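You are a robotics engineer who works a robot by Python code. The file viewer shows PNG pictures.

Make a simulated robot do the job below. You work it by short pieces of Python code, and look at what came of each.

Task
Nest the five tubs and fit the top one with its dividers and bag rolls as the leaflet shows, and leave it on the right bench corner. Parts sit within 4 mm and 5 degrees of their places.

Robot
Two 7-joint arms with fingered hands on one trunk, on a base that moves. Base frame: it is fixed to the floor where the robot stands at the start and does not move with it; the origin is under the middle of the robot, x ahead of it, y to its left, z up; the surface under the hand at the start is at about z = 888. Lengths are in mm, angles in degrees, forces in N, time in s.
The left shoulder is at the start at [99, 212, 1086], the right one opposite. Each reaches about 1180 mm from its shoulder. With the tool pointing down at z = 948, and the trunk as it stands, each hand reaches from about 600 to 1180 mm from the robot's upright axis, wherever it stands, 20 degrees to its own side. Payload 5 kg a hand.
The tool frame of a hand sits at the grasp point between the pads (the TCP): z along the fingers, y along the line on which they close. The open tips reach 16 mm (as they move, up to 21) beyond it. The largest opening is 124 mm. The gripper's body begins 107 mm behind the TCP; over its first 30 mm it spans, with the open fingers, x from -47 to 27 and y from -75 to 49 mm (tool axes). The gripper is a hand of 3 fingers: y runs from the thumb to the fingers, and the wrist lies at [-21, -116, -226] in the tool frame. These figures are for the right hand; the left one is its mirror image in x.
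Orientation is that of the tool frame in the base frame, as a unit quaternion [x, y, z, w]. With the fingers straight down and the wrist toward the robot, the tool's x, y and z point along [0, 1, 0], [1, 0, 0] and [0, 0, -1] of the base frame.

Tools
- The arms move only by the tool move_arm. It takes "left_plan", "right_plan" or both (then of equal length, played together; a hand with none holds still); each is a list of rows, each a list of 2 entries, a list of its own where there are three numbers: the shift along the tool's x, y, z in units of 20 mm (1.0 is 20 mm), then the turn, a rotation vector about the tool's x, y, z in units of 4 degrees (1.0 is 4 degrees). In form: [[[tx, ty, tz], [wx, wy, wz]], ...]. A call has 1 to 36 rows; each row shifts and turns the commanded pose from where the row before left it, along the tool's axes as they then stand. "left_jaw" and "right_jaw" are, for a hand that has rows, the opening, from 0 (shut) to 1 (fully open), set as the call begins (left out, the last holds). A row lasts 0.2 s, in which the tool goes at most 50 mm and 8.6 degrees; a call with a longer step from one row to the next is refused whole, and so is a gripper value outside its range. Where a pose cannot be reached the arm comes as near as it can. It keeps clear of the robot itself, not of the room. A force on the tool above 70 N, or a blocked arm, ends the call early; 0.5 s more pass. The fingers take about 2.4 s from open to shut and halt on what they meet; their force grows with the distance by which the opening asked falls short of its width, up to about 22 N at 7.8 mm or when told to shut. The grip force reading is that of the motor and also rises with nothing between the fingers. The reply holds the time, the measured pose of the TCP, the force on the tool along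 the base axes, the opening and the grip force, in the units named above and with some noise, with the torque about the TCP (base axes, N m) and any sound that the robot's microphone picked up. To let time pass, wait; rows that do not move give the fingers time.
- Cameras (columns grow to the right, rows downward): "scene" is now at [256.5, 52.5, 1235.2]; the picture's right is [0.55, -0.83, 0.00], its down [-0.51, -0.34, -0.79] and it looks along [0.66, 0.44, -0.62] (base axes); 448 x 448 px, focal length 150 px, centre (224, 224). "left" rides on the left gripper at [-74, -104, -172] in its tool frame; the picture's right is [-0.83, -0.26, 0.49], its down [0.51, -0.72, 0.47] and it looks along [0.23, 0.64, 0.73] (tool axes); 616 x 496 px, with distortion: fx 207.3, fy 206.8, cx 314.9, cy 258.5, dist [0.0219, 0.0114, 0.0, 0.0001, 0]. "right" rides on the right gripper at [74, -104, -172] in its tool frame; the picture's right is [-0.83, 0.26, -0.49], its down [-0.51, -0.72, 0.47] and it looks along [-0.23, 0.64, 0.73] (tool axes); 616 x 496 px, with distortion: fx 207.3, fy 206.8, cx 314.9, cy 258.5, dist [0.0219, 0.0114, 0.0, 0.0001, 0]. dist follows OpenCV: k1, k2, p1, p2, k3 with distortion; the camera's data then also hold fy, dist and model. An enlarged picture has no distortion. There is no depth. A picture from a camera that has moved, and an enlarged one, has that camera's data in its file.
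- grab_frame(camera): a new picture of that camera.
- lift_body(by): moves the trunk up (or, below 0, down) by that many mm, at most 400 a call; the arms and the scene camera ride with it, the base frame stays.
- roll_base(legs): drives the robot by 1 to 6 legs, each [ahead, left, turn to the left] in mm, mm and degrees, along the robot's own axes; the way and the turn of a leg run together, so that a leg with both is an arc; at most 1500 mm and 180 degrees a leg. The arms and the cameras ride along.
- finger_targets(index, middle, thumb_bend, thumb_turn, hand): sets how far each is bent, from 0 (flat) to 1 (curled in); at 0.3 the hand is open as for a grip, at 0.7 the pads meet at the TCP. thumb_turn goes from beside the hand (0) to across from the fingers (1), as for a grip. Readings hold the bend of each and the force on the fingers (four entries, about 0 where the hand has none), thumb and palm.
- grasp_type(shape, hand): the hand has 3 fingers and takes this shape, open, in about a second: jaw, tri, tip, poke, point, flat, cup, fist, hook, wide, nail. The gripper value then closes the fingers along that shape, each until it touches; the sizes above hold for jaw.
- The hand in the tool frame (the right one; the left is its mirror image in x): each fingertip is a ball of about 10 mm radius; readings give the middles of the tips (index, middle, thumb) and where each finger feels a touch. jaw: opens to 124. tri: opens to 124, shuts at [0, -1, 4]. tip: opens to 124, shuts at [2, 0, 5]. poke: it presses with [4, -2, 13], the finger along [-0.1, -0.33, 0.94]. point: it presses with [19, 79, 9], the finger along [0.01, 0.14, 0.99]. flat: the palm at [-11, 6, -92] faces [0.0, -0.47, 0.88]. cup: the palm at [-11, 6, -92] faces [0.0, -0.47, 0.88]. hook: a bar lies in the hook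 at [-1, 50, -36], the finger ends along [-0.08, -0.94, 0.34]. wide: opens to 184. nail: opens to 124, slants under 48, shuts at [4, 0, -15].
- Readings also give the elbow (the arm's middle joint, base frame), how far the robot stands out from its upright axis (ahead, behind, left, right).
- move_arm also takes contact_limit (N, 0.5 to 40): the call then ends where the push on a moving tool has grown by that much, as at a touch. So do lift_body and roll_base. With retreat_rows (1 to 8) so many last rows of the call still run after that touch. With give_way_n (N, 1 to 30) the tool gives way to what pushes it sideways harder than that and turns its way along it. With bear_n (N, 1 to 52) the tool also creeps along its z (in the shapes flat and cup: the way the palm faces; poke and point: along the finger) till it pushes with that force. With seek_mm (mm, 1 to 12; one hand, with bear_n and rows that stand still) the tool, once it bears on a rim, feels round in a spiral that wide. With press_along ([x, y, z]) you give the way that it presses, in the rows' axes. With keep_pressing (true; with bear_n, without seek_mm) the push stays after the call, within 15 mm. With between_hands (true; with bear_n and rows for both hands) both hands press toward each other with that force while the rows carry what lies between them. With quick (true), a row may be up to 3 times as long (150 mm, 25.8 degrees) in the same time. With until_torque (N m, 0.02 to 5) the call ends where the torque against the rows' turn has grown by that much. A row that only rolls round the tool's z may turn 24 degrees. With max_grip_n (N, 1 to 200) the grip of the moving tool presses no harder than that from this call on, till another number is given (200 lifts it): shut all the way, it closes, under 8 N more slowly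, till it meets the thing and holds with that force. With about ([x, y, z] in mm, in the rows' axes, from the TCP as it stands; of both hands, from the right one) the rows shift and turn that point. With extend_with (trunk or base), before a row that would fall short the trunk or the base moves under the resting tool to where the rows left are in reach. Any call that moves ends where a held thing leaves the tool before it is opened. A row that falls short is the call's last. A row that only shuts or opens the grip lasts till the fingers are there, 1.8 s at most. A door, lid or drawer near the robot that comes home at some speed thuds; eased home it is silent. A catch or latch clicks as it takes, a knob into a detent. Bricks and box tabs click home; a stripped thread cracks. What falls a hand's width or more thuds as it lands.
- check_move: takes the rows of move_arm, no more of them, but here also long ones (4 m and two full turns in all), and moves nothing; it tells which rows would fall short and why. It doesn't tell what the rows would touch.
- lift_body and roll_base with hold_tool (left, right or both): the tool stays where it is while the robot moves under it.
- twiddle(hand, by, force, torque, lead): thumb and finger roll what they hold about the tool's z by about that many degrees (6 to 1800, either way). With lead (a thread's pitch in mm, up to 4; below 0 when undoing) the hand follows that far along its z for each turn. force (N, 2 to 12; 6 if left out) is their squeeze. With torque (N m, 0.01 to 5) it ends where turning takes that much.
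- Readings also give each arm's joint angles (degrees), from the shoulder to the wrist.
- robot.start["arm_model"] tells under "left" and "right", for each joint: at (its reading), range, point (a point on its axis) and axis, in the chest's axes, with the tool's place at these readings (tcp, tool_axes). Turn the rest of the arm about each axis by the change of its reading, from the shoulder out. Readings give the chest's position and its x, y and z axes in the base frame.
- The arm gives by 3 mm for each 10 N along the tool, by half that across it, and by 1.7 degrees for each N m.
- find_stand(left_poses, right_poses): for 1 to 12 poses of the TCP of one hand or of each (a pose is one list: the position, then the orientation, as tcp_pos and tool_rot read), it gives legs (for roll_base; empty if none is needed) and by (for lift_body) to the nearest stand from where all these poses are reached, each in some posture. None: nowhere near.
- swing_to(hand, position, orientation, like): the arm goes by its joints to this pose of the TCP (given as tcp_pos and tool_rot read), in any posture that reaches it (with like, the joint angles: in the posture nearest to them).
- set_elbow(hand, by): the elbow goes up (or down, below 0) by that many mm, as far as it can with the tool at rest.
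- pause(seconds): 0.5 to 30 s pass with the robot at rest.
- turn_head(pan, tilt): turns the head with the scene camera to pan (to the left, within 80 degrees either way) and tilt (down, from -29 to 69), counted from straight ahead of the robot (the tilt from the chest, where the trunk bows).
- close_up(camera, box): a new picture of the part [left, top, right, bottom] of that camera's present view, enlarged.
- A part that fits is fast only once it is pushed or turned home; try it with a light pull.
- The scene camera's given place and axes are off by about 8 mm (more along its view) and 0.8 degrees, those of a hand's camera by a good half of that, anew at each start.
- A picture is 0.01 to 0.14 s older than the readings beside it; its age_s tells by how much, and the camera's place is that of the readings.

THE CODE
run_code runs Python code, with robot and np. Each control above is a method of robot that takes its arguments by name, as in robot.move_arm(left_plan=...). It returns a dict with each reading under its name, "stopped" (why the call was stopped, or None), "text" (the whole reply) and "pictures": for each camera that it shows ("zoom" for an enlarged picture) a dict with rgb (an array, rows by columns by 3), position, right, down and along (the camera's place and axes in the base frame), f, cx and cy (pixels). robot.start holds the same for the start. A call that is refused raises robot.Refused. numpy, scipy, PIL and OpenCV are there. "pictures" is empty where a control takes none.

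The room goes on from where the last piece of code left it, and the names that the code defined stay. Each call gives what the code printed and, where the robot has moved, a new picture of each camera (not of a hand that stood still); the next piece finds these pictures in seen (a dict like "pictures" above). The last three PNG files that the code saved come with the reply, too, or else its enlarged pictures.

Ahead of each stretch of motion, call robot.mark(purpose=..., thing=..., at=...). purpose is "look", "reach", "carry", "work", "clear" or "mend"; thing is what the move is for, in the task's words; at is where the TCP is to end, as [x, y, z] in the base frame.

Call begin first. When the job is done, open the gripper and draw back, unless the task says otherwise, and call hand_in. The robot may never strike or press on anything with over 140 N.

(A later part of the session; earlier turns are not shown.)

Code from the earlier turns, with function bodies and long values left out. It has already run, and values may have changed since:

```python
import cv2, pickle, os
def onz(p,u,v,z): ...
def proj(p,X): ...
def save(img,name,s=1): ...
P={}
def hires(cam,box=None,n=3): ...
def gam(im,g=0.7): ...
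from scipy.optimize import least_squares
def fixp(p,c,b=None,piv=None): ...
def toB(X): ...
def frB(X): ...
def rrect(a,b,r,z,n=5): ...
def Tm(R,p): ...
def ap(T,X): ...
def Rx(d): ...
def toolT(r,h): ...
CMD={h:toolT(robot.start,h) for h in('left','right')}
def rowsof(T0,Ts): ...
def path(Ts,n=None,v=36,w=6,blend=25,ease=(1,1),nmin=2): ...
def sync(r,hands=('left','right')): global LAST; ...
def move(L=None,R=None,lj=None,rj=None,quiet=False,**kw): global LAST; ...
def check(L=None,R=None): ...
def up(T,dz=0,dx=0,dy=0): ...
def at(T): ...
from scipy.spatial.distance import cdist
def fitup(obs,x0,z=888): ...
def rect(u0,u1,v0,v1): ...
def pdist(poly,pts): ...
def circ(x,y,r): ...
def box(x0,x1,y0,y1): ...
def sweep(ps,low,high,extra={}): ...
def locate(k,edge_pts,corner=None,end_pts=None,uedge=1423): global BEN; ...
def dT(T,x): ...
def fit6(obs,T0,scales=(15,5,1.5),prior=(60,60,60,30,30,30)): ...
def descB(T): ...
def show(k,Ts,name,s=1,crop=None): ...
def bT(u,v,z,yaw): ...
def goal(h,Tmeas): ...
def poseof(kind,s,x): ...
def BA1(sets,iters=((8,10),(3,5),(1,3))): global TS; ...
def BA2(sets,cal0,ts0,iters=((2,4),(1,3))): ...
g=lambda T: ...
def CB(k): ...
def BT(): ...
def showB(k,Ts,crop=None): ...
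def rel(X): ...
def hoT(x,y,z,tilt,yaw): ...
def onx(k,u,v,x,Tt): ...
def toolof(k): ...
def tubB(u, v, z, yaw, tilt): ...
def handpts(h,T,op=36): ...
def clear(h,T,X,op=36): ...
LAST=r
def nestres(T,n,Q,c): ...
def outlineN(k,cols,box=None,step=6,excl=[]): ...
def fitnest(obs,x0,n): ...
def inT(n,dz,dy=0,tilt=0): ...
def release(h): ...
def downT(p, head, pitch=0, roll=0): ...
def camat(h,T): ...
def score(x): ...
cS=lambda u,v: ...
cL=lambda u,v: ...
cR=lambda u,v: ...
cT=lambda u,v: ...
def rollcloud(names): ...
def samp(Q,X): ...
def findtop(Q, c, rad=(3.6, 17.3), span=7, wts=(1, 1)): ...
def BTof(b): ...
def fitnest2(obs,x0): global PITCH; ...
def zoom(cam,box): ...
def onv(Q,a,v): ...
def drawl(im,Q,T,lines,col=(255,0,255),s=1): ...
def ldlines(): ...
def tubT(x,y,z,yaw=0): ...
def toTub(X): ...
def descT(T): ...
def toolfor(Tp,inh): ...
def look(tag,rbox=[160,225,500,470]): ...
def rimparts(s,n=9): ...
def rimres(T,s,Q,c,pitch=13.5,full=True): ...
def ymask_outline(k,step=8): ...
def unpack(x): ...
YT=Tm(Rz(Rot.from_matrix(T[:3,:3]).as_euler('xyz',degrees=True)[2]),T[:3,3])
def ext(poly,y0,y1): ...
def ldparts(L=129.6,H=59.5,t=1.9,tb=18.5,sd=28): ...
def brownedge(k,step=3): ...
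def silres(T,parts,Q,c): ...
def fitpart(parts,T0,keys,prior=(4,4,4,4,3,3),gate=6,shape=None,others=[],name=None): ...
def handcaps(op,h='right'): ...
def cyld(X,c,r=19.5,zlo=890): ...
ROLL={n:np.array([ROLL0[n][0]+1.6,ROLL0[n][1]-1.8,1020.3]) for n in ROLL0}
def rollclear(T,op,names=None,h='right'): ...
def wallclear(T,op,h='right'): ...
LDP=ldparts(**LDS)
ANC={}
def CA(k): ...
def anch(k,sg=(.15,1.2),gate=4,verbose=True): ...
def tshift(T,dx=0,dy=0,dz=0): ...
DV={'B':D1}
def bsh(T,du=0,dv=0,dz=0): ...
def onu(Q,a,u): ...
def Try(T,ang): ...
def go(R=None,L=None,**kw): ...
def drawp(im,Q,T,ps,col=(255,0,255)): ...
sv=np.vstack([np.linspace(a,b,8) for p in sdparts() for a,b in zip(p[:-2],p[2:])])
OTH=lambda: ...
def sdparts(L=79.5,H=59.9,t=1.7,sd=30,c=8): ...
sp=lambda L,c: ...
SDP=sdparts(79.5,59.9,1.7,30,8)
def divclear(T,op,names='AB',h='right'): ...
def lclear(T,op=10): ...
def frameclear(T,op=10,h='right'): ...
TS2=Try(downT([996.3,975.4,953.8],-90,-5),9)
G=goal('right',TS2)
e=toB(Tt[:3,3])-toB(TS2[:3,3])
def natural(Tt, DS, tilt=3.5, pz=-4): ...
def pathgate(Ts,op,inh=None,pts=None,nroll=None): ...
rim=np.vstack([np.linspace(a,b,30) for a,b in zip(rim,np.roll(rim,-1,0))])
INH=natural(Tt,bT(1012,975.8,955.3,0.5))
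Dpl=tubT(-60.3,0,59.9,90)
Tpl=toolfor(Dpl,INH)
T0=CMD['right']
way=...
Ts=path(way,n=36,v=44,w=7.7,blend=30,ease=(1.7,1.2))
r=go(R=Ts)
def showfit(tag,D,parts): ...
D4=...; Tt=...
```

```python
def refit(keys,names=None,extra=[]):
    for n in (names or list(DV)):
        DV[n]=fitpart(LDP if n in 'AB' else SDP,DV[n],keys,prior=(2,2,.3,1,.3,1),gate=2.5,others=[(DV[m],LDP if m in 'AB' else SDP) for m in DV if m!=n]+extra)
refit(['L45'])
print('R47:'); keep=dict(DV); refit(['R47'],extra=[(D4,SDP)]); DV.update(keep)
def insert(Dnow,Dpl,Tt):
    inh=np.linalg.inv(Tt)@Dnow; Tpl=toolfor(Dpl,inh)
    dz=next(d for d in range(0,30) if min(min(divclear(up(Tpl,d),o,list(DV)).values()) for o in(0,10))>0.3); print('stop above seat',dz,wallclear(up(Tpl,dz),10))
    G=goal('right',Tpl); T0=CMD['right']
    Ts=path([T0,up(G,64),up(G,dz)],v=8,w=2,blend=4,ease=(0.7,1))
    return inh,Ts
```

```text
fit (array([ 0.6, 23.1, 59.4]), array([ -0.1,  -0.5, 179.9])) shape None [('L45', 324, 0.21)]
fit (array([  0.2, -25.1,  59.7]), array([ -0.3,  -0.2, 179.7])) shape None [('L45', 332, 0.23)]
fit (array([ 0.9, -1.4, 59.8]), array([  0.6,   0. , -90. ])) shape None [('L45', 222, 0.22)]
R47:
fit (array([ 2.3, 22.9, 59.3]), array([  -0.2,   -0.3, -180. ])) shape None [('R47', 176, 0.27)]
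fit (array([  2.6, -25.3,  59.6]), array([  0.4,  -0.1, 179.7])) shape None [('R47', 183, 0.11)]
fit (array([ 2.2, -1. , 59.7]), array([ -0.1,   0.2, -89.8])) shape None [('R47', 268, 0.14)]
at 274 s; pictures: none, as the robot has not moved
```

```python
def anchR(k,extra=[]):
    ANC.pop(k,None); Q=CA(k); c=brownedge(k); sc=np.linalg.norm(Q['position']-ap(YT,[0,0,60]))/Q['f']
    allp=[ap(DV[n],p) for n in DV for p in (LDP if n in 'AB' else SDP)]; E=np.eye(4)
    e=silres(E,allp,Q,c)*sc; keep=np.abs(e)<4
    for To,po in extra: keep&=np.abs(silres(To,po,Q,c)*sc)>3
    c=c[keep]
    def f(x):
        o=silres(E,allp,fixp(Q,x),c)*sc/np.sqrt(max(len(c),60)/60); return np.r_[np.sign(o)*np.sqrt(np.log1p((o/fs)**2))*fs/0.3,x/np.repeat([.15,1.5],3)]
    x=np.zeros(6)
    for fs in(1.5,0.3): x=least_squares(f,x).x
    ANC[k]=fixp(Q,x); print(k,len(c),'cam moved',np.round(YT[:3,:3].T@(ANC[k]['position']-Q['position']),1),np.round(x[:3],2))
anchR('R47',[(D4,SDP)])
D4=fitpart(SDP,D4,['R47','L47'],gate=3,others=OTH())
Dpl=tubT(-60.3+0.4,-1.1,59.9,90)
INH,Ts=insert(D4,Dpl,Tt)
r=go(R=Ts,contact_limit=2.5)
look('48',[180,200,480,440]); anch('L48'); Tt=toolT(r,'right'); print(descT(Tt@INH))
D4=fitpart(SDP,Tt@INH,['R48','L48'],gate=3,others=OTH()); showfit('48',D4,SDP)
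```

```text
R47 635 cam moved [-1.8  0.4  2.4] [-0.16 -0.11  0.17]
fit (array([-58.5,  -2.1, 147.5]), array([ 1.1,  1. , 87.7])) shape None [('R47', 185, 0.16), ('L47', 119, 0.31)]
stop above seat 19 {'i': 38.5, 'm': 19.2, 't': 53.0, 'e': 67.9, 'p': 43.4, 'w': 77.5, 'c': 102.5}
t 277.5 stopped: None | base [2196.4, 575.4, -163.8] out [784.0, 260.0, 726.0, 286.0] trunk [-563.0, 1.0]
  right tcp [1684.3, 94.9, 1020.4] off [ 2.55 -1.44  5.38] 0.5deg F [0.2, -0.7, -0.2] M [0.03, 0.01, -0.01] w 2.6 gf 12.2 ff [5.9, 4.1, 0.1, 0.0, 9.9, 0.0]
    q [73.9, 0.8, -72.1, 68.3, 88.3, -64.9, -29.1] elbow [1715.1, 627.7, 1202.7] tips [[7.9, 7.7, 3.6], [-15.4, 8.3, 4.0], [0.5, -11.6, 3.7]]
  * right_touch [[7.5, 1.4, 4.3], [-14.8, 0.2, 4.0], [-0.8, -2.5, 3.4]]
  * right joints allow a turn about the tool's z of [160.0, -60.0]
L48 357 tub seen shifted by [-0.6 -1.4  0.4] res 0.14
(array([-62.9,  -0.5,  78.7]), array([ 0. , -0.2, 89.8]))
fit (array([-60.8,   0.8,  76.2]), array([-0.2,  0.1, 89.9])) shape None [('R48', 14, 0.12), ('L48', 75, 0.25)]
at 278 s; pictures: scene, right, a.png
```

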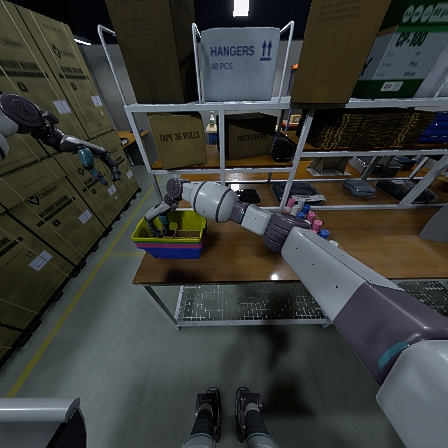

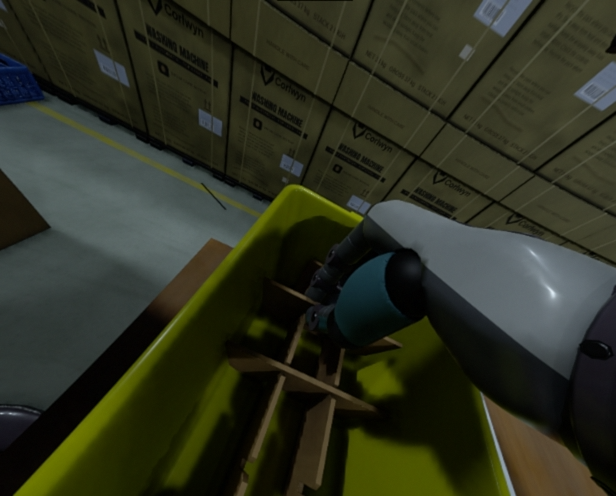

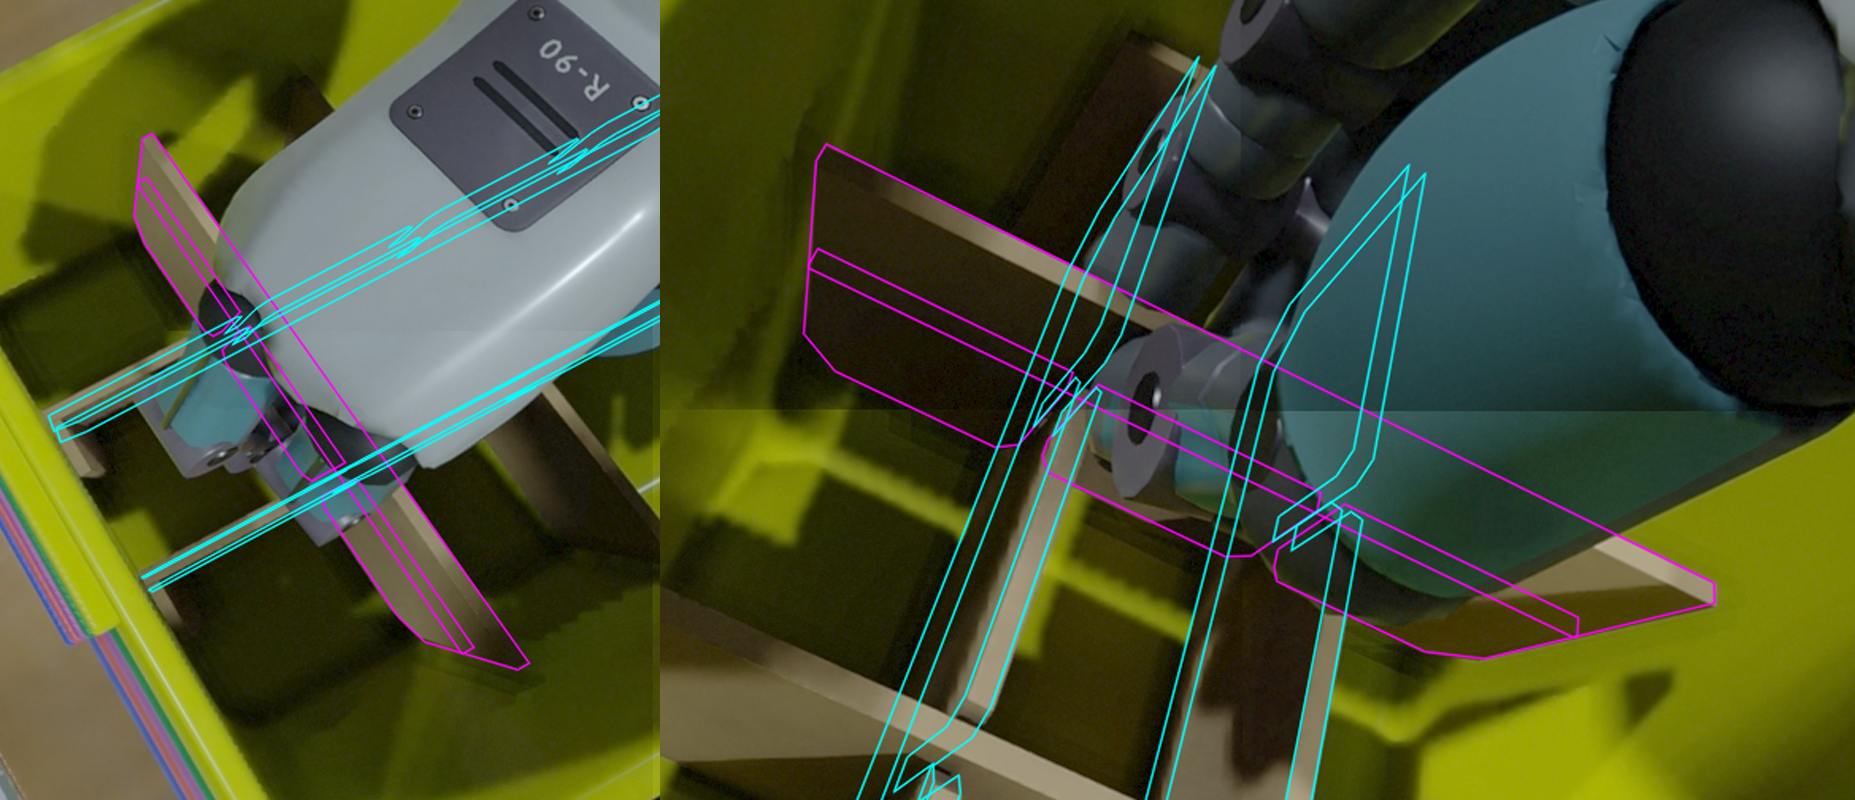

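```python
sync(LAST,('right',)); T0=CMD['right']
robot.mark(purpose='clear',thing='short divider',at=at(up(T0,110)))
r=move(R=[T0],rj=15/184)
look('49',[180,200,480,440]); anch('L49'); DV['S2']=Dpl; showfit('49',Dpl,SDP)
print('block edge',np.round(toB(onz(CA('Rd'),452,162,910)),1),np.round(toB(onz(CA('R35'),243,590,910)),1))
for n in('R0','R1','L0','L1'): ROLL[n]=ROLL[n]+[1.0,0,0]
for n in('R2','L2'): ROLL[n]=ROLL[n]+[0.7,0,0]
for lean in(12,14,16,18):
  for dv_ in(5,7,9):
    f=lambda u:Try(downT([u,948.6+dv_,952.2],-90,-lean),0)
    best=max(((min(min(rollclear(up(f(u),dz),2*dv_+2).values()) for dz in(0,10,20,35)),u) for u in np.arange(1070,1082,0.5)))
    print('S1',lean,dv_,best,rollclear(f(best[1]),2*dv_+2),rollclear(f(best[1]),0))
```

```text
t 278.8 stopped: None | base [2196.4, 575.4, -163.8] out [784.0, 260.0, 726.0, 286.0] trunk [-563.0, 1.0]
  right tcp [1684.3, 94.8, 1020.5] off [ 0.  -0.1  0.1] 0.1deg F [-0.5, 0.6, 0.1] M [-0.02, -0.01, 0.03] w 16.3 gf 0.1 ff [0.1, 0.0, 0.1, 0.0, 0.1, 0.0]
    q [73.9, 0.8, -72.1, 68.4, 88.3, -64.9, -29.1] elbow [1715.1, 627.7, 1202.7] tips [[7.7, 15.7, 5.0], [-14.3, 16.4, 5.0], [0.6, -19.0, 3.3]]
  * left_mean force [0.2, -0.22, -0.15]
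  * right_mean force [-0.09, 0.02, -0.12]
  * right joints allow a turn about the tool's z of [160.0, -60.0]
L49 357 tub seen shifted by [-0.7 -1.3  0.5] res 0.15
block edge [1357.9  938.4  910. ] [1358.2  939.6  910. ]
S1 12 5 (0.3, np.float64(1076.5)) {'i': 28.6, 'm': 25.6, 't': 1.2, 'e': 0.3, 'p': 45.0} {'i': 23.5, 'm': 20.2, 't': 1.5, 'e': 0.6, 'p': 45.0}
S1 12 7 (0.8, np.float64(1076.5)) {'i': 32.2, 'm': 29.4, 't': 1.7, 'e': 0.8, 'p': 46.2} {'i': 25.2, 'm': 22.0, 't': 2.2, 'e': 1.3, 'p': 46.2}
S1 12 9 (1.4, np.float64(1076.5)) {'i': 35.7, 'm': 33.1, 't': 2.2, 'e': 1.4, 'p': 47.5} {'i': 26.9, 'm': 23.9, 't': 2.9, 'e': 2.1, 'p': 47.5}
S1 14 5 (1.1, np.float64(1076.5)) {'i': 28.3, 'm': 25.3, 't': 1.9, 'e': 1.1, 'p': 47.0} {'i': 23.2, 'm': 19.9, 't': 2.3, 'e': 1.5, 'p': 47.0}
S1 14 7 (1.7, np.float64(1076.5)) {'i': 31.9, 'm': 29.1, 't': 2.5, 'e': 1.7, 'p': 48.3} {'i': 25.0, 'm': 21.8, 't': 3.0, 'e': 2.3, 'p': 48.3}
S1 14 9 (2.4, np.float64(1076.5)) {'i': 35.4, 'm': 32.8, 't': 3.1, 'e': 2.4, 'p': 49.6} {'i': 26.7, 'm': 23.6, 't': 3.8, 'e': 3.1, 'p': 49.6}
S1 16 5 (2.1, np.float64(1076.5)) {'i': 28.1, 'm': 25.1, 't': 2.7, 'e': 2.1, 'p': 49.0} {'i': 23.0, 'm': 19.7, 't': 3.1, 'e': 2.5, 'p': 49.0}
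S1 16 7 (2.8, np.float64(1076.5)) {'i': 31.6, 'm': 28.7, 't': 3.3, 'e': 2.8, 'p': 50.4} {'i': 24.7, 'm': 21.5, 't': 3.9, 'e': 3.4, 'p': 50.4}
S1 16 9 (3.5, np.float64(1076.5)) {'i': 35.1, 'm': 32.5, 't': 4.0, 'e': 3.5, 'p': 51.7} {'i': 26.5, 'm': 23.4, 't': 4.9, 'e': 4.3, 'p': 51.7}
S1 18 5 (3.1, np.float64(1076.5)) {'i': 27.8, 'm': 24.7, 't': 3.6, 'e': 3.1, 'p': 51.1} {'i': 22.8, 'm': 19.4, 't': 4.1, 'e': 3.6, 'p': 51.1}
S1 18 7 (3.9, np.float64(1076.5)) {'i': 31.3, 'm': 28.4, 't': 4.4, 'e': 3.9, 'p': 52.6} {'i': 24.5, 'm': 21.3, 't': 5.0, 'e': 4.5, 'p': 52.6}
S1 18 9 (4.6, np.float64(1076.5)) {'i': 34.8, 'm': 32.1, 't': 5.1, 'e': 4.6, 'p': 53.8} {'i': 26.3, 'm': 23.2, 't': 6.0, 'e': 5.5, 'p': 53.8}
at 279 s; pictures: scene, right, a.png
```

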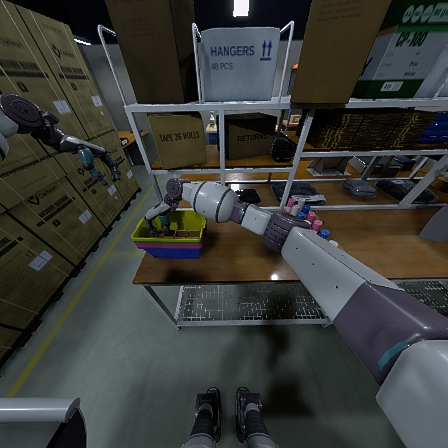

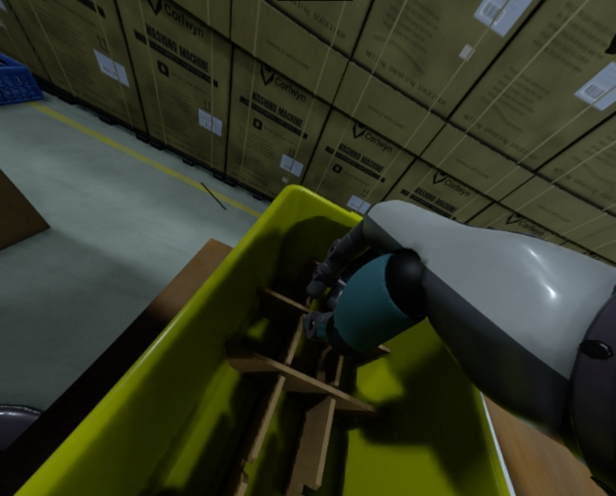

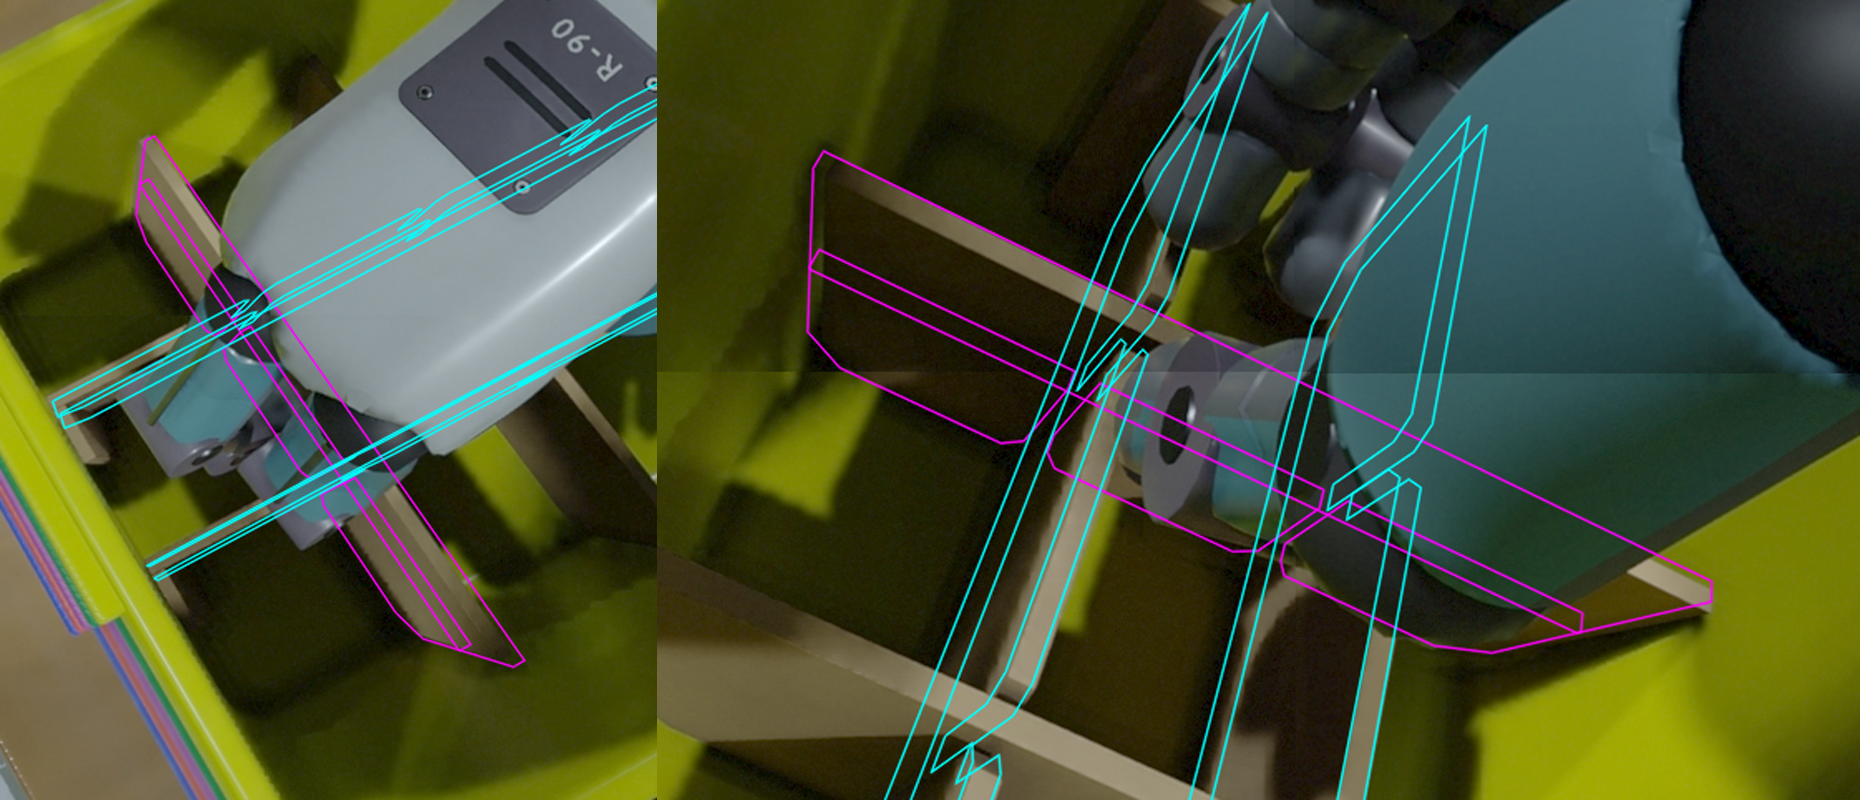

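```python
TS1=downT([1076.5,955.6,952.2],-90,-16); T0=CMD['right']
way=[T0,up(T0,110),downT([1215,400,1150],35),downT([1140,760,1115],-50,-6),bsh(TS1,8,-10,135),up(TS1,85)]
Ts=path(way,v=44,w=7.6,blend=45,ease=(1.2,1.2)); g=pathgate(Ts,16)
robot.mark(purpose='reach',thing='short divider',at=at(TS1))
r=go(R=Ts) if min(g.values())>5 and len(Ts)<=36 else None
if r:
    P['R50']=hires('right',[180,270,470,496],3); P['L50']=hires('left',[345,220,605,425],2); anch('L50'); refit(['L50'])
    print(descB(toolT(r,'right')))
    im=gam(P['R50'],0.5).copy(); Q=CA('R50')
    drawp(im,Q,bT(1097,948.5,955.3,0),SDP)
    for n in['R0','R1','R2','R3','L1','L2']:
        c,sc_,_=findtop(Q,frB(ROLL[n]),wts=(1,0.5),span=4); print(n,np.round(toB(c)-ROLL[n],1),round(sc_,2))
    save(im,'a.png'); save(gam(P['L50'],0.6),'b.png')
```

```text
31 {'wall': 15.3, 'roll': 17.6, 'frame': 55.2, 'left': 116}
t 285.5 stopped: None | base [2196.4, 575.4, -163.8] out [892.0, 260.0, 726.0, 621.0] trunk [-563.0, 1.0]
  right tcp [1283.3, 849.4, 1040.5] off [-3.79 -0.75  3.3 ] 0.6deg F [0.2, 0.1, -0.8] M [0.0, -0.02, 0.01] w 16.6 gf 0.0 ff [0.1, 0.1, 0.0, 0.0, 0.0, 0.0]
    q [76.1, 45.7, -62.3, 62.5, 50.7, -98.4, 99.7] elbow [1719.4, 988.8, 1270.6] tips [[8.0, 16.8, 4.8], [-14.3, 16.4, 5.0], [-0.5, -17.5, 2.3]]
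  * right joints allow a turn about the tool's z of [50.0, -150.0]
L50 410 tub seen shifted by [-0.8 -1.5  0.4] res 0.16
fit (array([-0.7, 24.2, 59.4]), array([  0.1,  -0.6, 179.5])) shape None [('L50', 182, 0.28)]
fit (array([ -0.7, -24.2,  59.5]), array([ -0.6,  -0.6, 179.4])) shape None [('L50', 214, 0.23)]
fit (array([-0.9, -1. , 59.7]), array([  1.8,  -0.1, -90.1])) shape None [('L50', 168, 0.24)]
fit (array([-60.8,   1.3,  59.6]), array([-0.8,  0.1, 89.4])) shape None [('L50', 151, 0.3)]
(array([1072.65,  955.96, 1040.5 ]), array([-164.02,    0.43, -179.65]))
R0 [0.6 0.  0. ] 2.39
R1 [ 0.8 -0.   0. ] 2.17
R2 [ 1.2 -0.1  0. ] 2.33
R3 [ 2.  -0.2  0. ] 2.7
L1 [0.6 0.  0. ] 2.32
L2 [ 1.5 -0.   0. ] 1.98
at 285 s; pictures: scene, right, a.png, b.png
```

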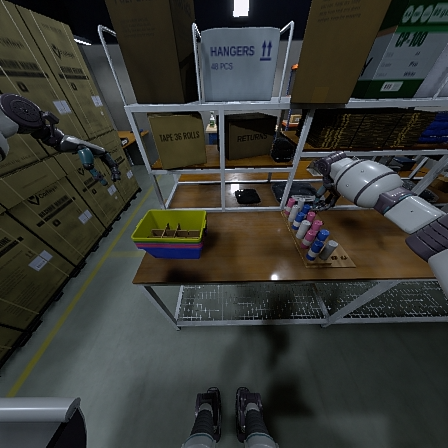

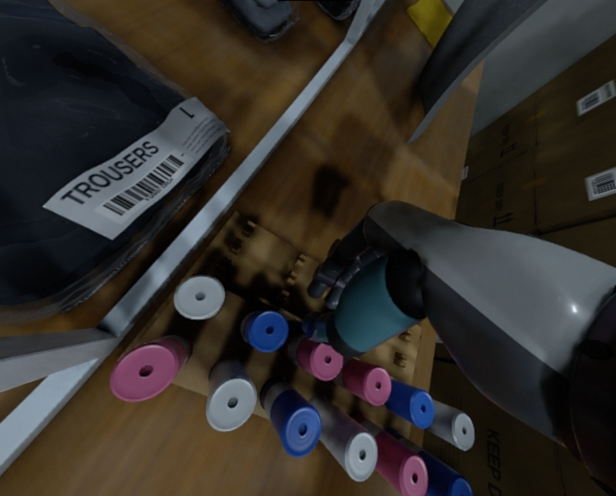

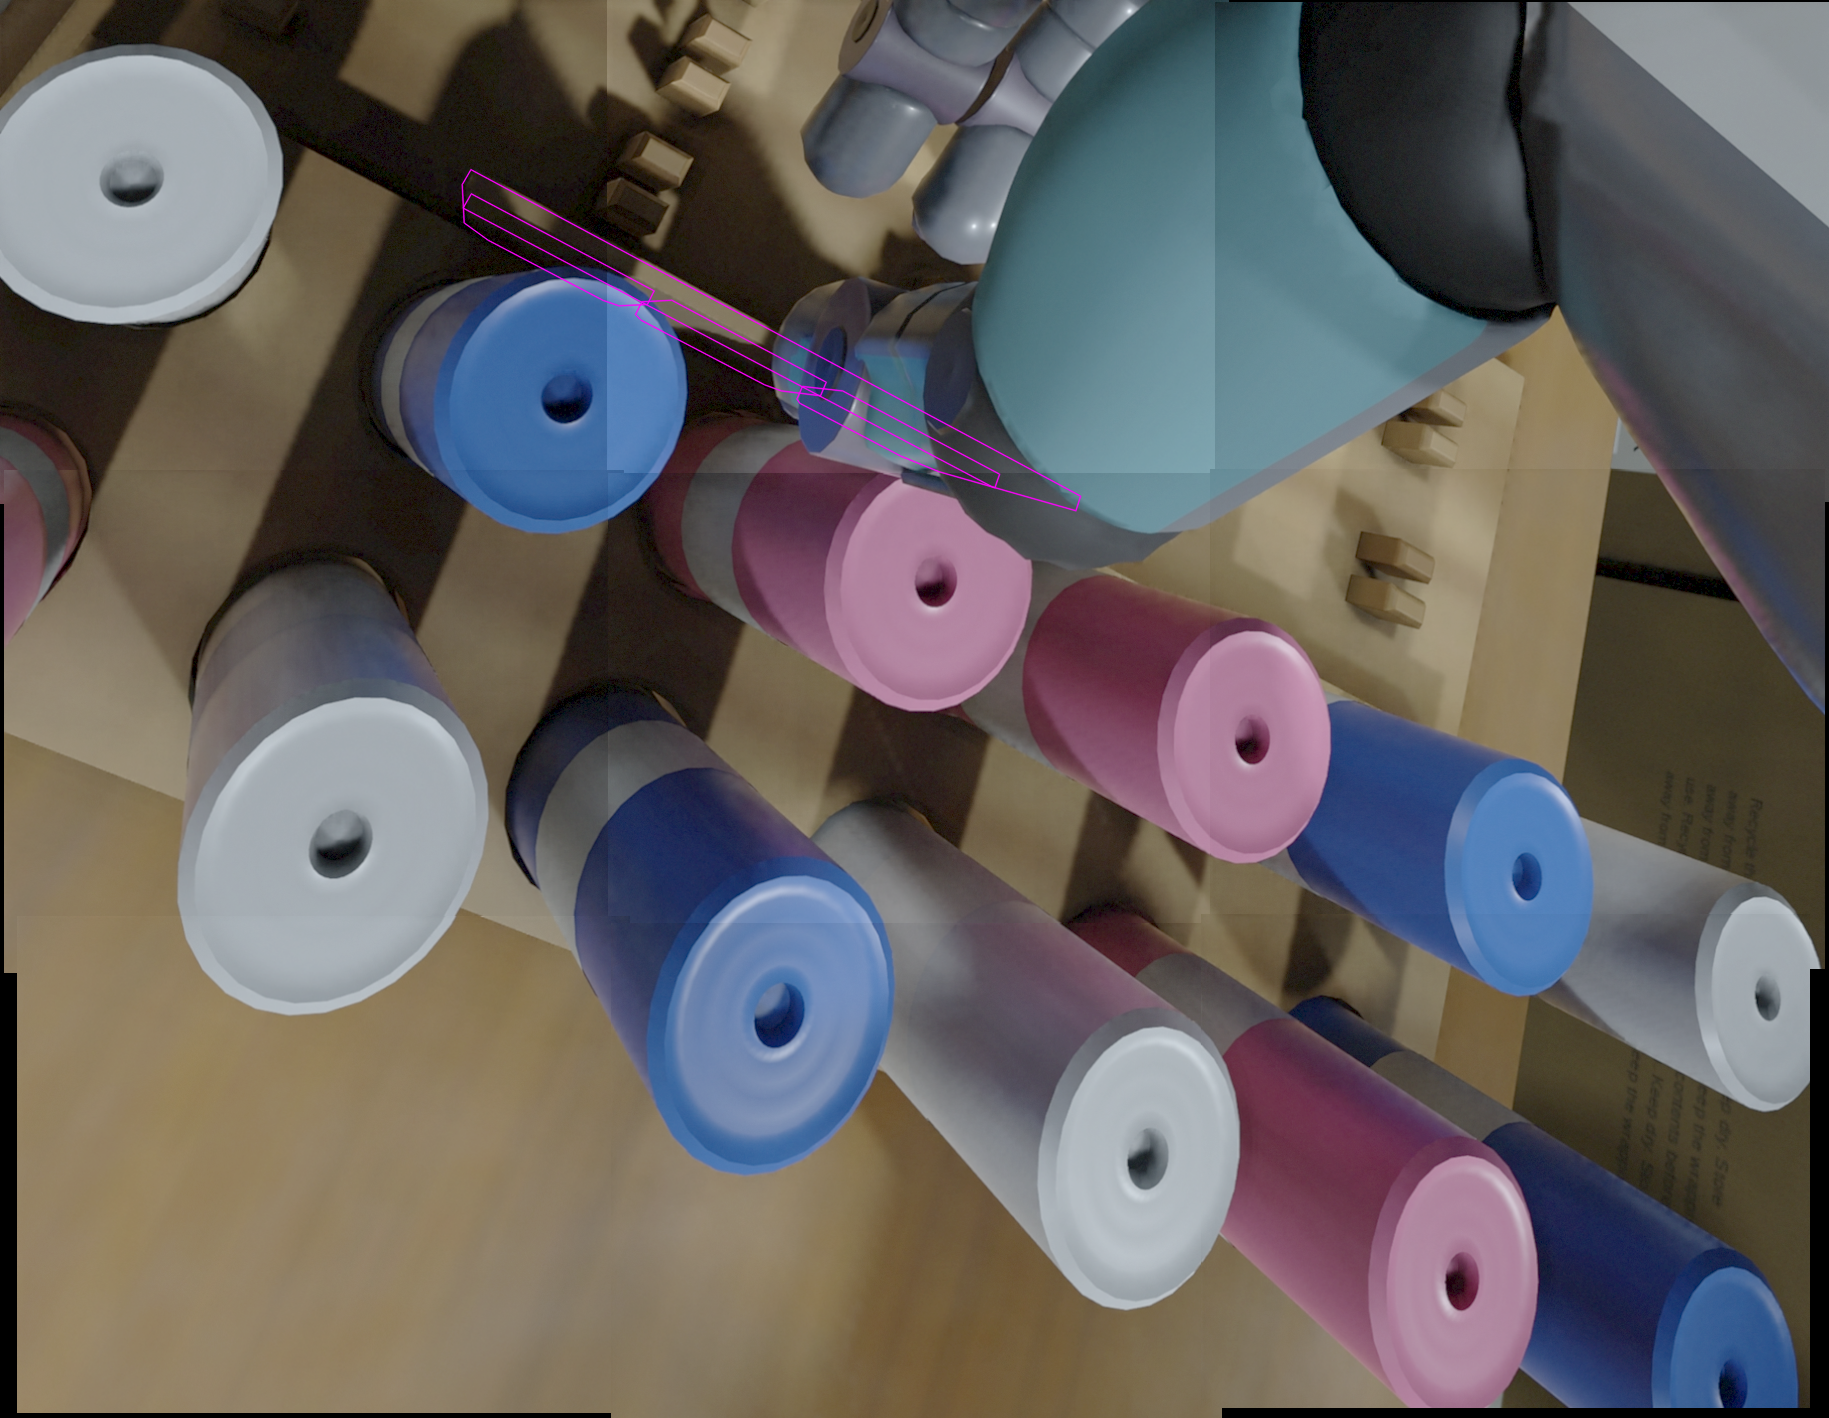

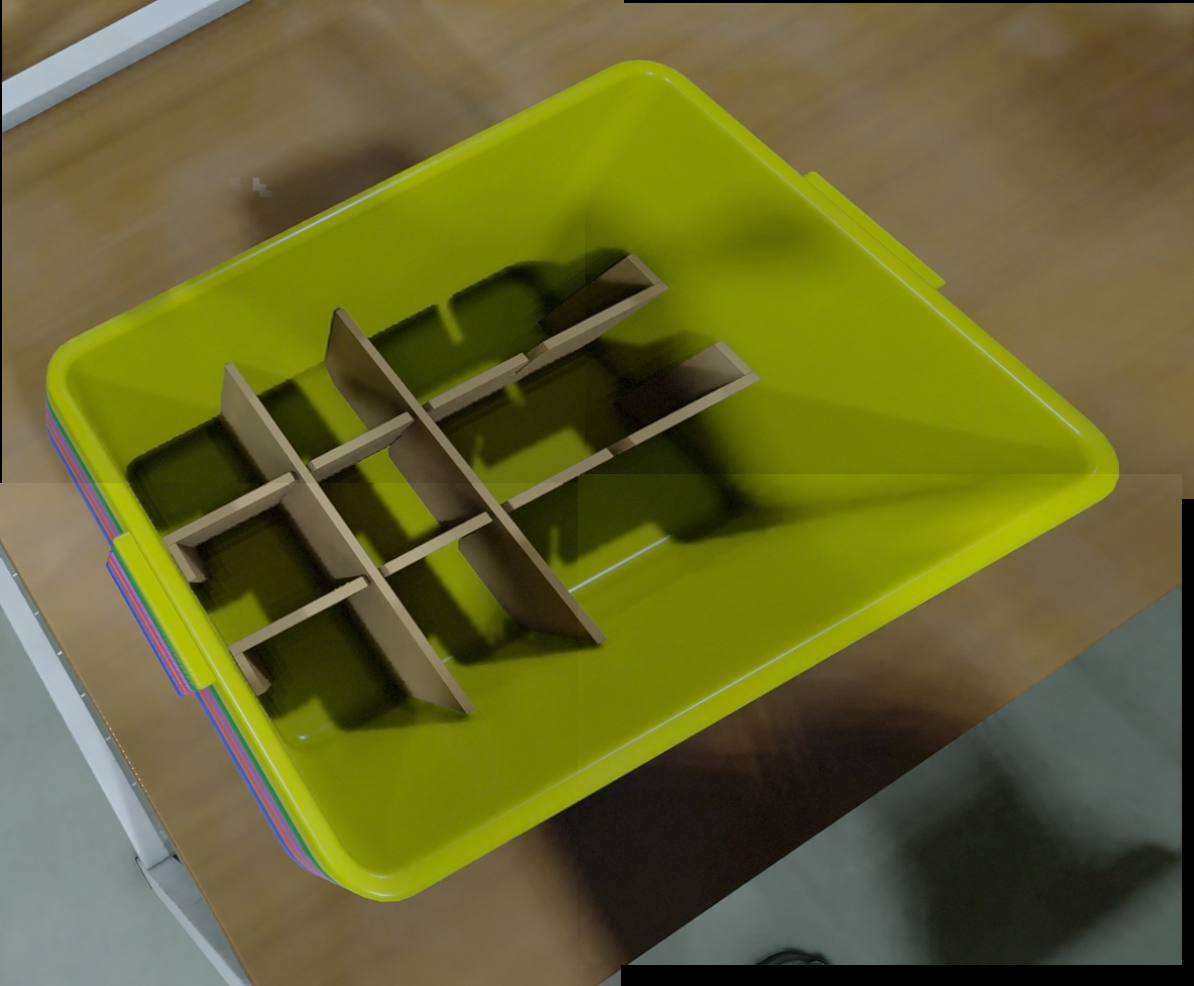

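```python
TS1=downT([1077.5,953.6,952.0],-90,-16); G=goal('right',TS1)
r=go(R=path([CMD['right'],up(G,68),G],v=14,blend=10,ease=(.7,1.2)),contact_limit=2.5)
Tt=toolT(r,'right'); print(descB(Tt))
P['R51']=hires('right',[200,220,460,420],2); save(drawp(gam(P['R51'],0.45).copy(),CA('R51'),bT(1098,948.5,955.3,0),SDP[:1]),'a.png')
P['S51']=hires('scene',[285,190,345,250],2); save(gam(P['S51'],0.5),'b.png')
```

```text
t 289.5 stopped: None | base [2196.4, 575.4, -163.8] out [887.0, 260.0, 726.0, 613.0] trunk [-563.0, 1.0]
  right tcp [1288.5, 847.8, 951.5] off [-3.89 -1.43  2.83] 0.4deg F [-0.6, 0.3, 0.5] M [0.01, -0.01, -0.02] w 16.6 gf 0.1 ff [0.0, 0.0, 0.0, 0.0, 0.0, 0.0]
    q [70.4, 44.4, -63.1, 60.1, 49.4, -91.6, 101.9] elbow [1729.9, 981.0, 1231.5] tips [[8.0, 16.8, 4.8], [-14.3, 16.4, 5.0], [-0.5, -17.5, 2.3]]
  * right joints allow a turn about the tool's z of [40.0, -150.0]
(array([1077.18,  952.95,  951.5 ]), array([-164.  ,   -0.21,  179.92]))
at 290 s; pictures: scene, right, a.png, b.png
```

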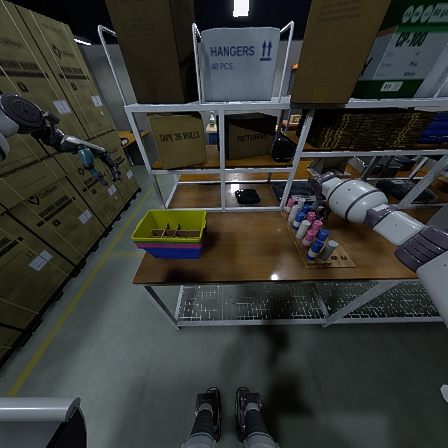

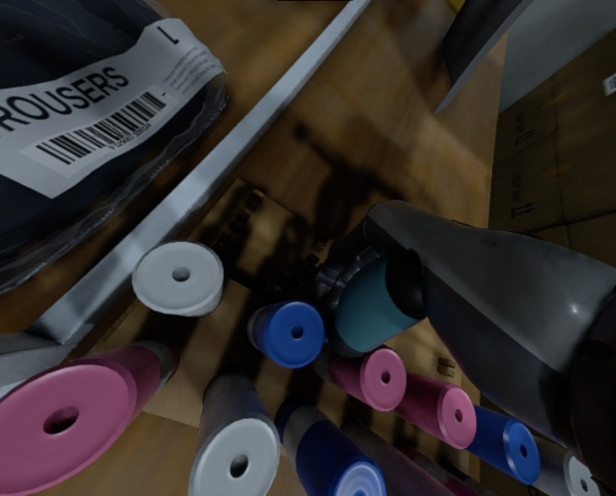

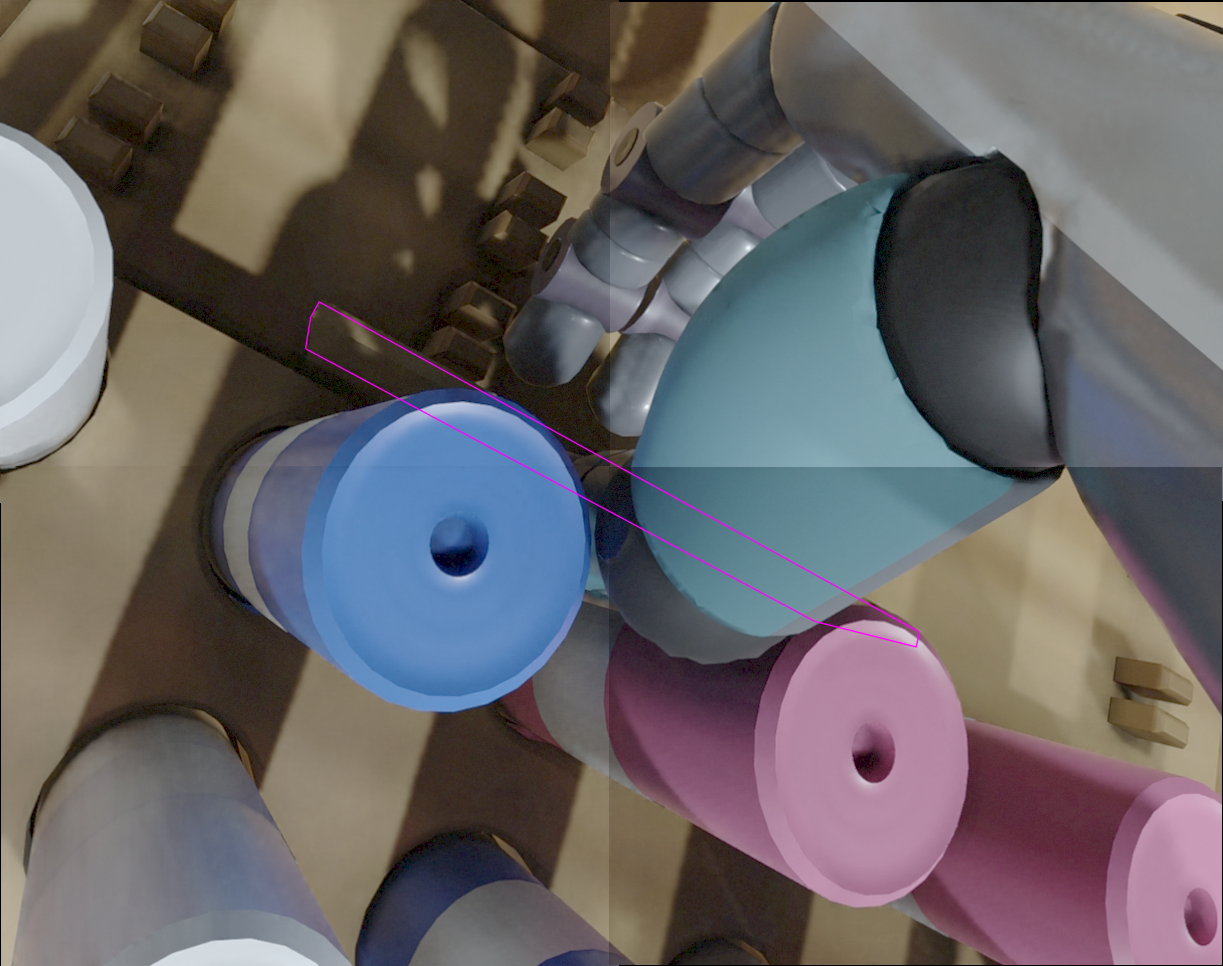

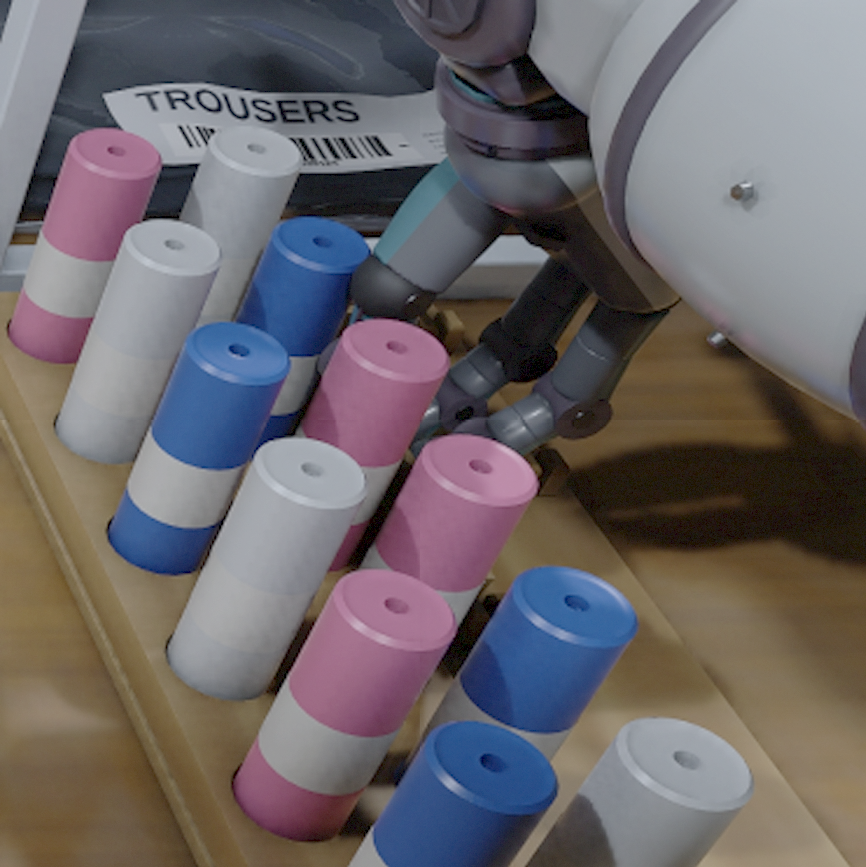

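```python
r=move(R=[G],rj=0); Tt=toolT(r,'right')
P['R52']=hires('right',[200,220,460,420],2); save(drawp(gam(P['R52'],0.45).copy(),CA('R52'),bT(1098,952.5,955.3,0),SDP[:1]),'a.png')
print([np.round(toB(ap(Tt,t)),1) for t in r['right_touch'] if t])
```

```text
t 290.9 stopped: None | base [2196.4, 575.4, -163.8] out [886.0, 260.0, 726.0, 613.0] trunk [-563.0, 1.0]
  right tcp [1288.8, 848.3, 951.2] off [-3.59 -0.93  2.53] 0.4deg F [0.4, 1.0, 0.1] M [0.0, 0.01, 0.01] w 1.7 gf 12.3 ff [6.6, 5.2, 0.0, 0.1, 11.1, 0.0]
    q [70.4, 44.4, -63.1, 60.2, 49.4, -91.6, 101.9] elbow [1729.2, 985.0, 1231.8] tips [[8.5, 8.5, 3.9], [-15.8, 9.2, 5.1], [0.7, -11.3, 3.7]]
  * left_mean force [0.09, -0.18, 0.16]
  * right_mean force [-0.46, -0.02, 0.05]
  * right_touch [[9.2, 0.9, 5.0], [-15.2, 1.1, 5.8], [0.1, -4.1, 2.2]]
  * right joints allow a turn about the tool's z of [40.0, -150.0]
[array([1068.4,  952.9,  946.2]), array([1092.8,  952.8,  945.3]), array([1077.5,  948.8,  950.2])]
at 291 s; pictures: scene, right, a.png
```

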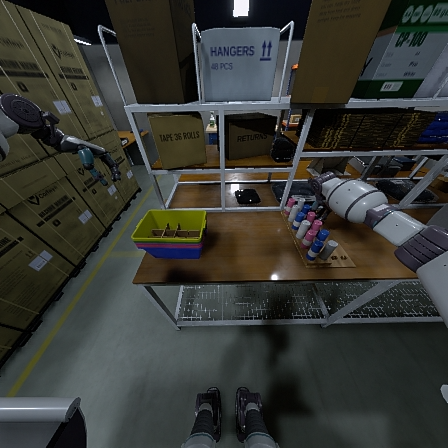

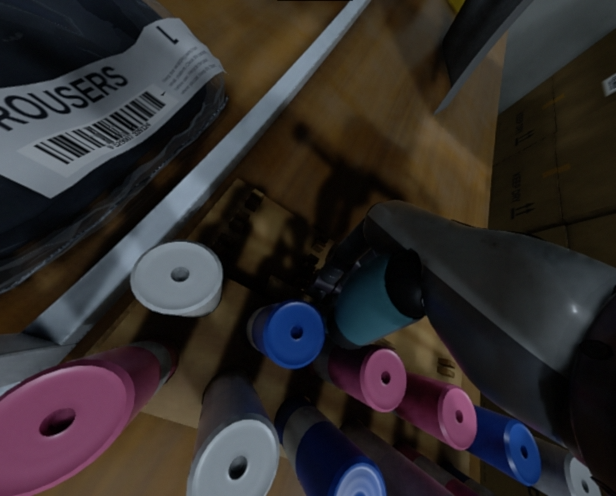

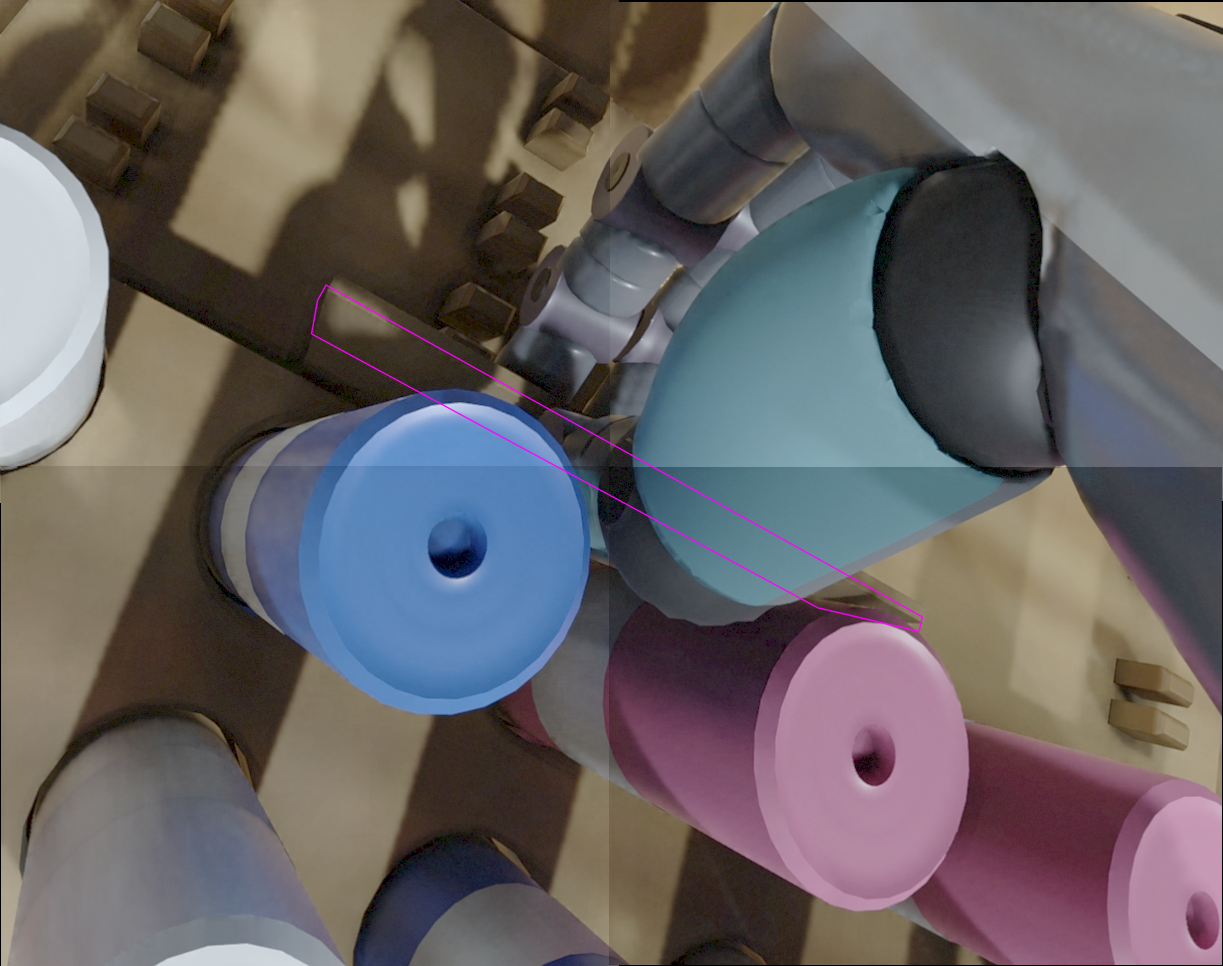

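```python
INH=natural(Tt,bT(1098.5,951.2,955.3,0),pz=-7)
Dpl=tubT(60.3-0.7,-0.6,59.9,89.5); Tpl=toolfor(Dpl,INH); print(descB(Tpl),wallclear(up(Tpl,15),10))
T0=CMD['right']; Gp=goal('right',Tpl); off=Tt[:3,3]-T0[:3,3]
way=[T0,bsh(T0,0,12,7),bsh(T0,2,21,36),bsh(T0,15,24,160),downT([1165,800,1150],-22,-6),downT([1220,480,1175],55),up(Tpl,172),up(Tpl,74)]
Ts=path(way,n=36,v=44,w=7.7,blend=22,ease=(2.2,1.1)); g=pathgate([up(T,off[2],off[0],off[1]) for T in Ts[:12]]+Ts[12:],0,INH,sv)
print([np.round(toB(T[:3,3])-toB(T0[:3,3]),1) for T in Ts[:6]]); rows=np.array(rowsof(T0,Ts)); print(np.linalg.norm(rows[:,0],axis=1).max()*20,np.linalg.norm(rows[:,1],axis=1).max()*4)
```

```text
swing -19.5
(array([1253.39,  240.21, 1002.84]), array([176.39,  -0.21,  -3.01])) {'i': 41.0, 'm': 65.1, 't': 23.7, 'e': 22.9, 'p': 54.1, 'w': 51.1, 'c': 86.9}
36 {'wall': 46.9, 'roll': 2.8, 'frame': 64.8, 'left': 221, 'part-roll': -0.9, 'part-rim': 18.1, 'part-u': 1019.0}
[array([-0. ,  3.4,  2. ]), array([ 0.3, 10.8, 10.3]), array([ 1.5, 17.9, 27.9]), array([ 4. , 21.4, 55.2]), array([ 7.8, 22.3, 91.1]), array([ 12.2,  23.4, 133.3])]
42.38540506391694 7.419671600428941
at 291 s; pictures: none, as the robot has not moved
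```

```python
robot.mark(purpose='carry',thing='short divider',at=at(Tpl))
r=go(R=Ts)
if r:
    look('53',[180,200,480,440]); anch('L53'); Tt=toolT(r,'right'); print(descT(Tt@INH))
    D5=fitpart(SDP,Tt@INH,['R53','L53'],gate=8,others=OTH())
    anchR('R53',[(D5,SDP)])
    D5=fitpart(SDP,D5,['R53','L53'],gate=3,others=OTH())
    showfit('53',D5,SDP)
```

```text
t 298.9 stopped: None | base [2196.4, 575.4, -163.8] out [784.0, 260.0, 726.0, 409.0] trunk [-563.0, 1.0]
  right tcp [1658.1, 215.5, 1077.9] off [-0.98  1.52  1.06] 0.5deg F [-0.2, 0.1, 0.9] M [0.0, -0.01, 0.0] w 1.1 gf 12.4 ff [7.2, 3.7, 0.1, 0.1, 10.9, 0.0]
    q [74.8, 17.5, -70.5, 91.4, 82.9, -64.3, -21.1] elbow [1684.3, 764.6, 1214.9] tips [[7.8, 8.5, 4.9], [-14.9, 7.8, 4.6], [1.3, -11.5, 3.0]]
  * right_touch [[8.4, 0.9, 4.7], [-14.2, -0.5, 3.6], [0.5, -2.3, 3.0]]
  * right joints allow a turn about the tool's z of [180.0, -150.0]
L53 369 tub seen shifted by [-0.8 -1.4  0.3] res 0.14
(array([ 61.2,  -0. , 134.9]), array([-0.5,  0.1, 89.6]))
fit (array([ 64.2,  -2.1, 133. ]), array([ 2.9, -2.8, 90.3])) shape None [('R53', 87, 0.26), ('L53', 177, 0.23)]
R53 208 cam moved [ 1.2 -1.   0.9] [-0.02  0.24 -0.09]
fit (array([ 62.9,  -1.1, 134.8]), array([ 2.3, -1.4, 89.3])) shape None [('R53', 87, 0.17), ('L53', 173, 0.24)]
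at 299 s; pictures: scene, right
```

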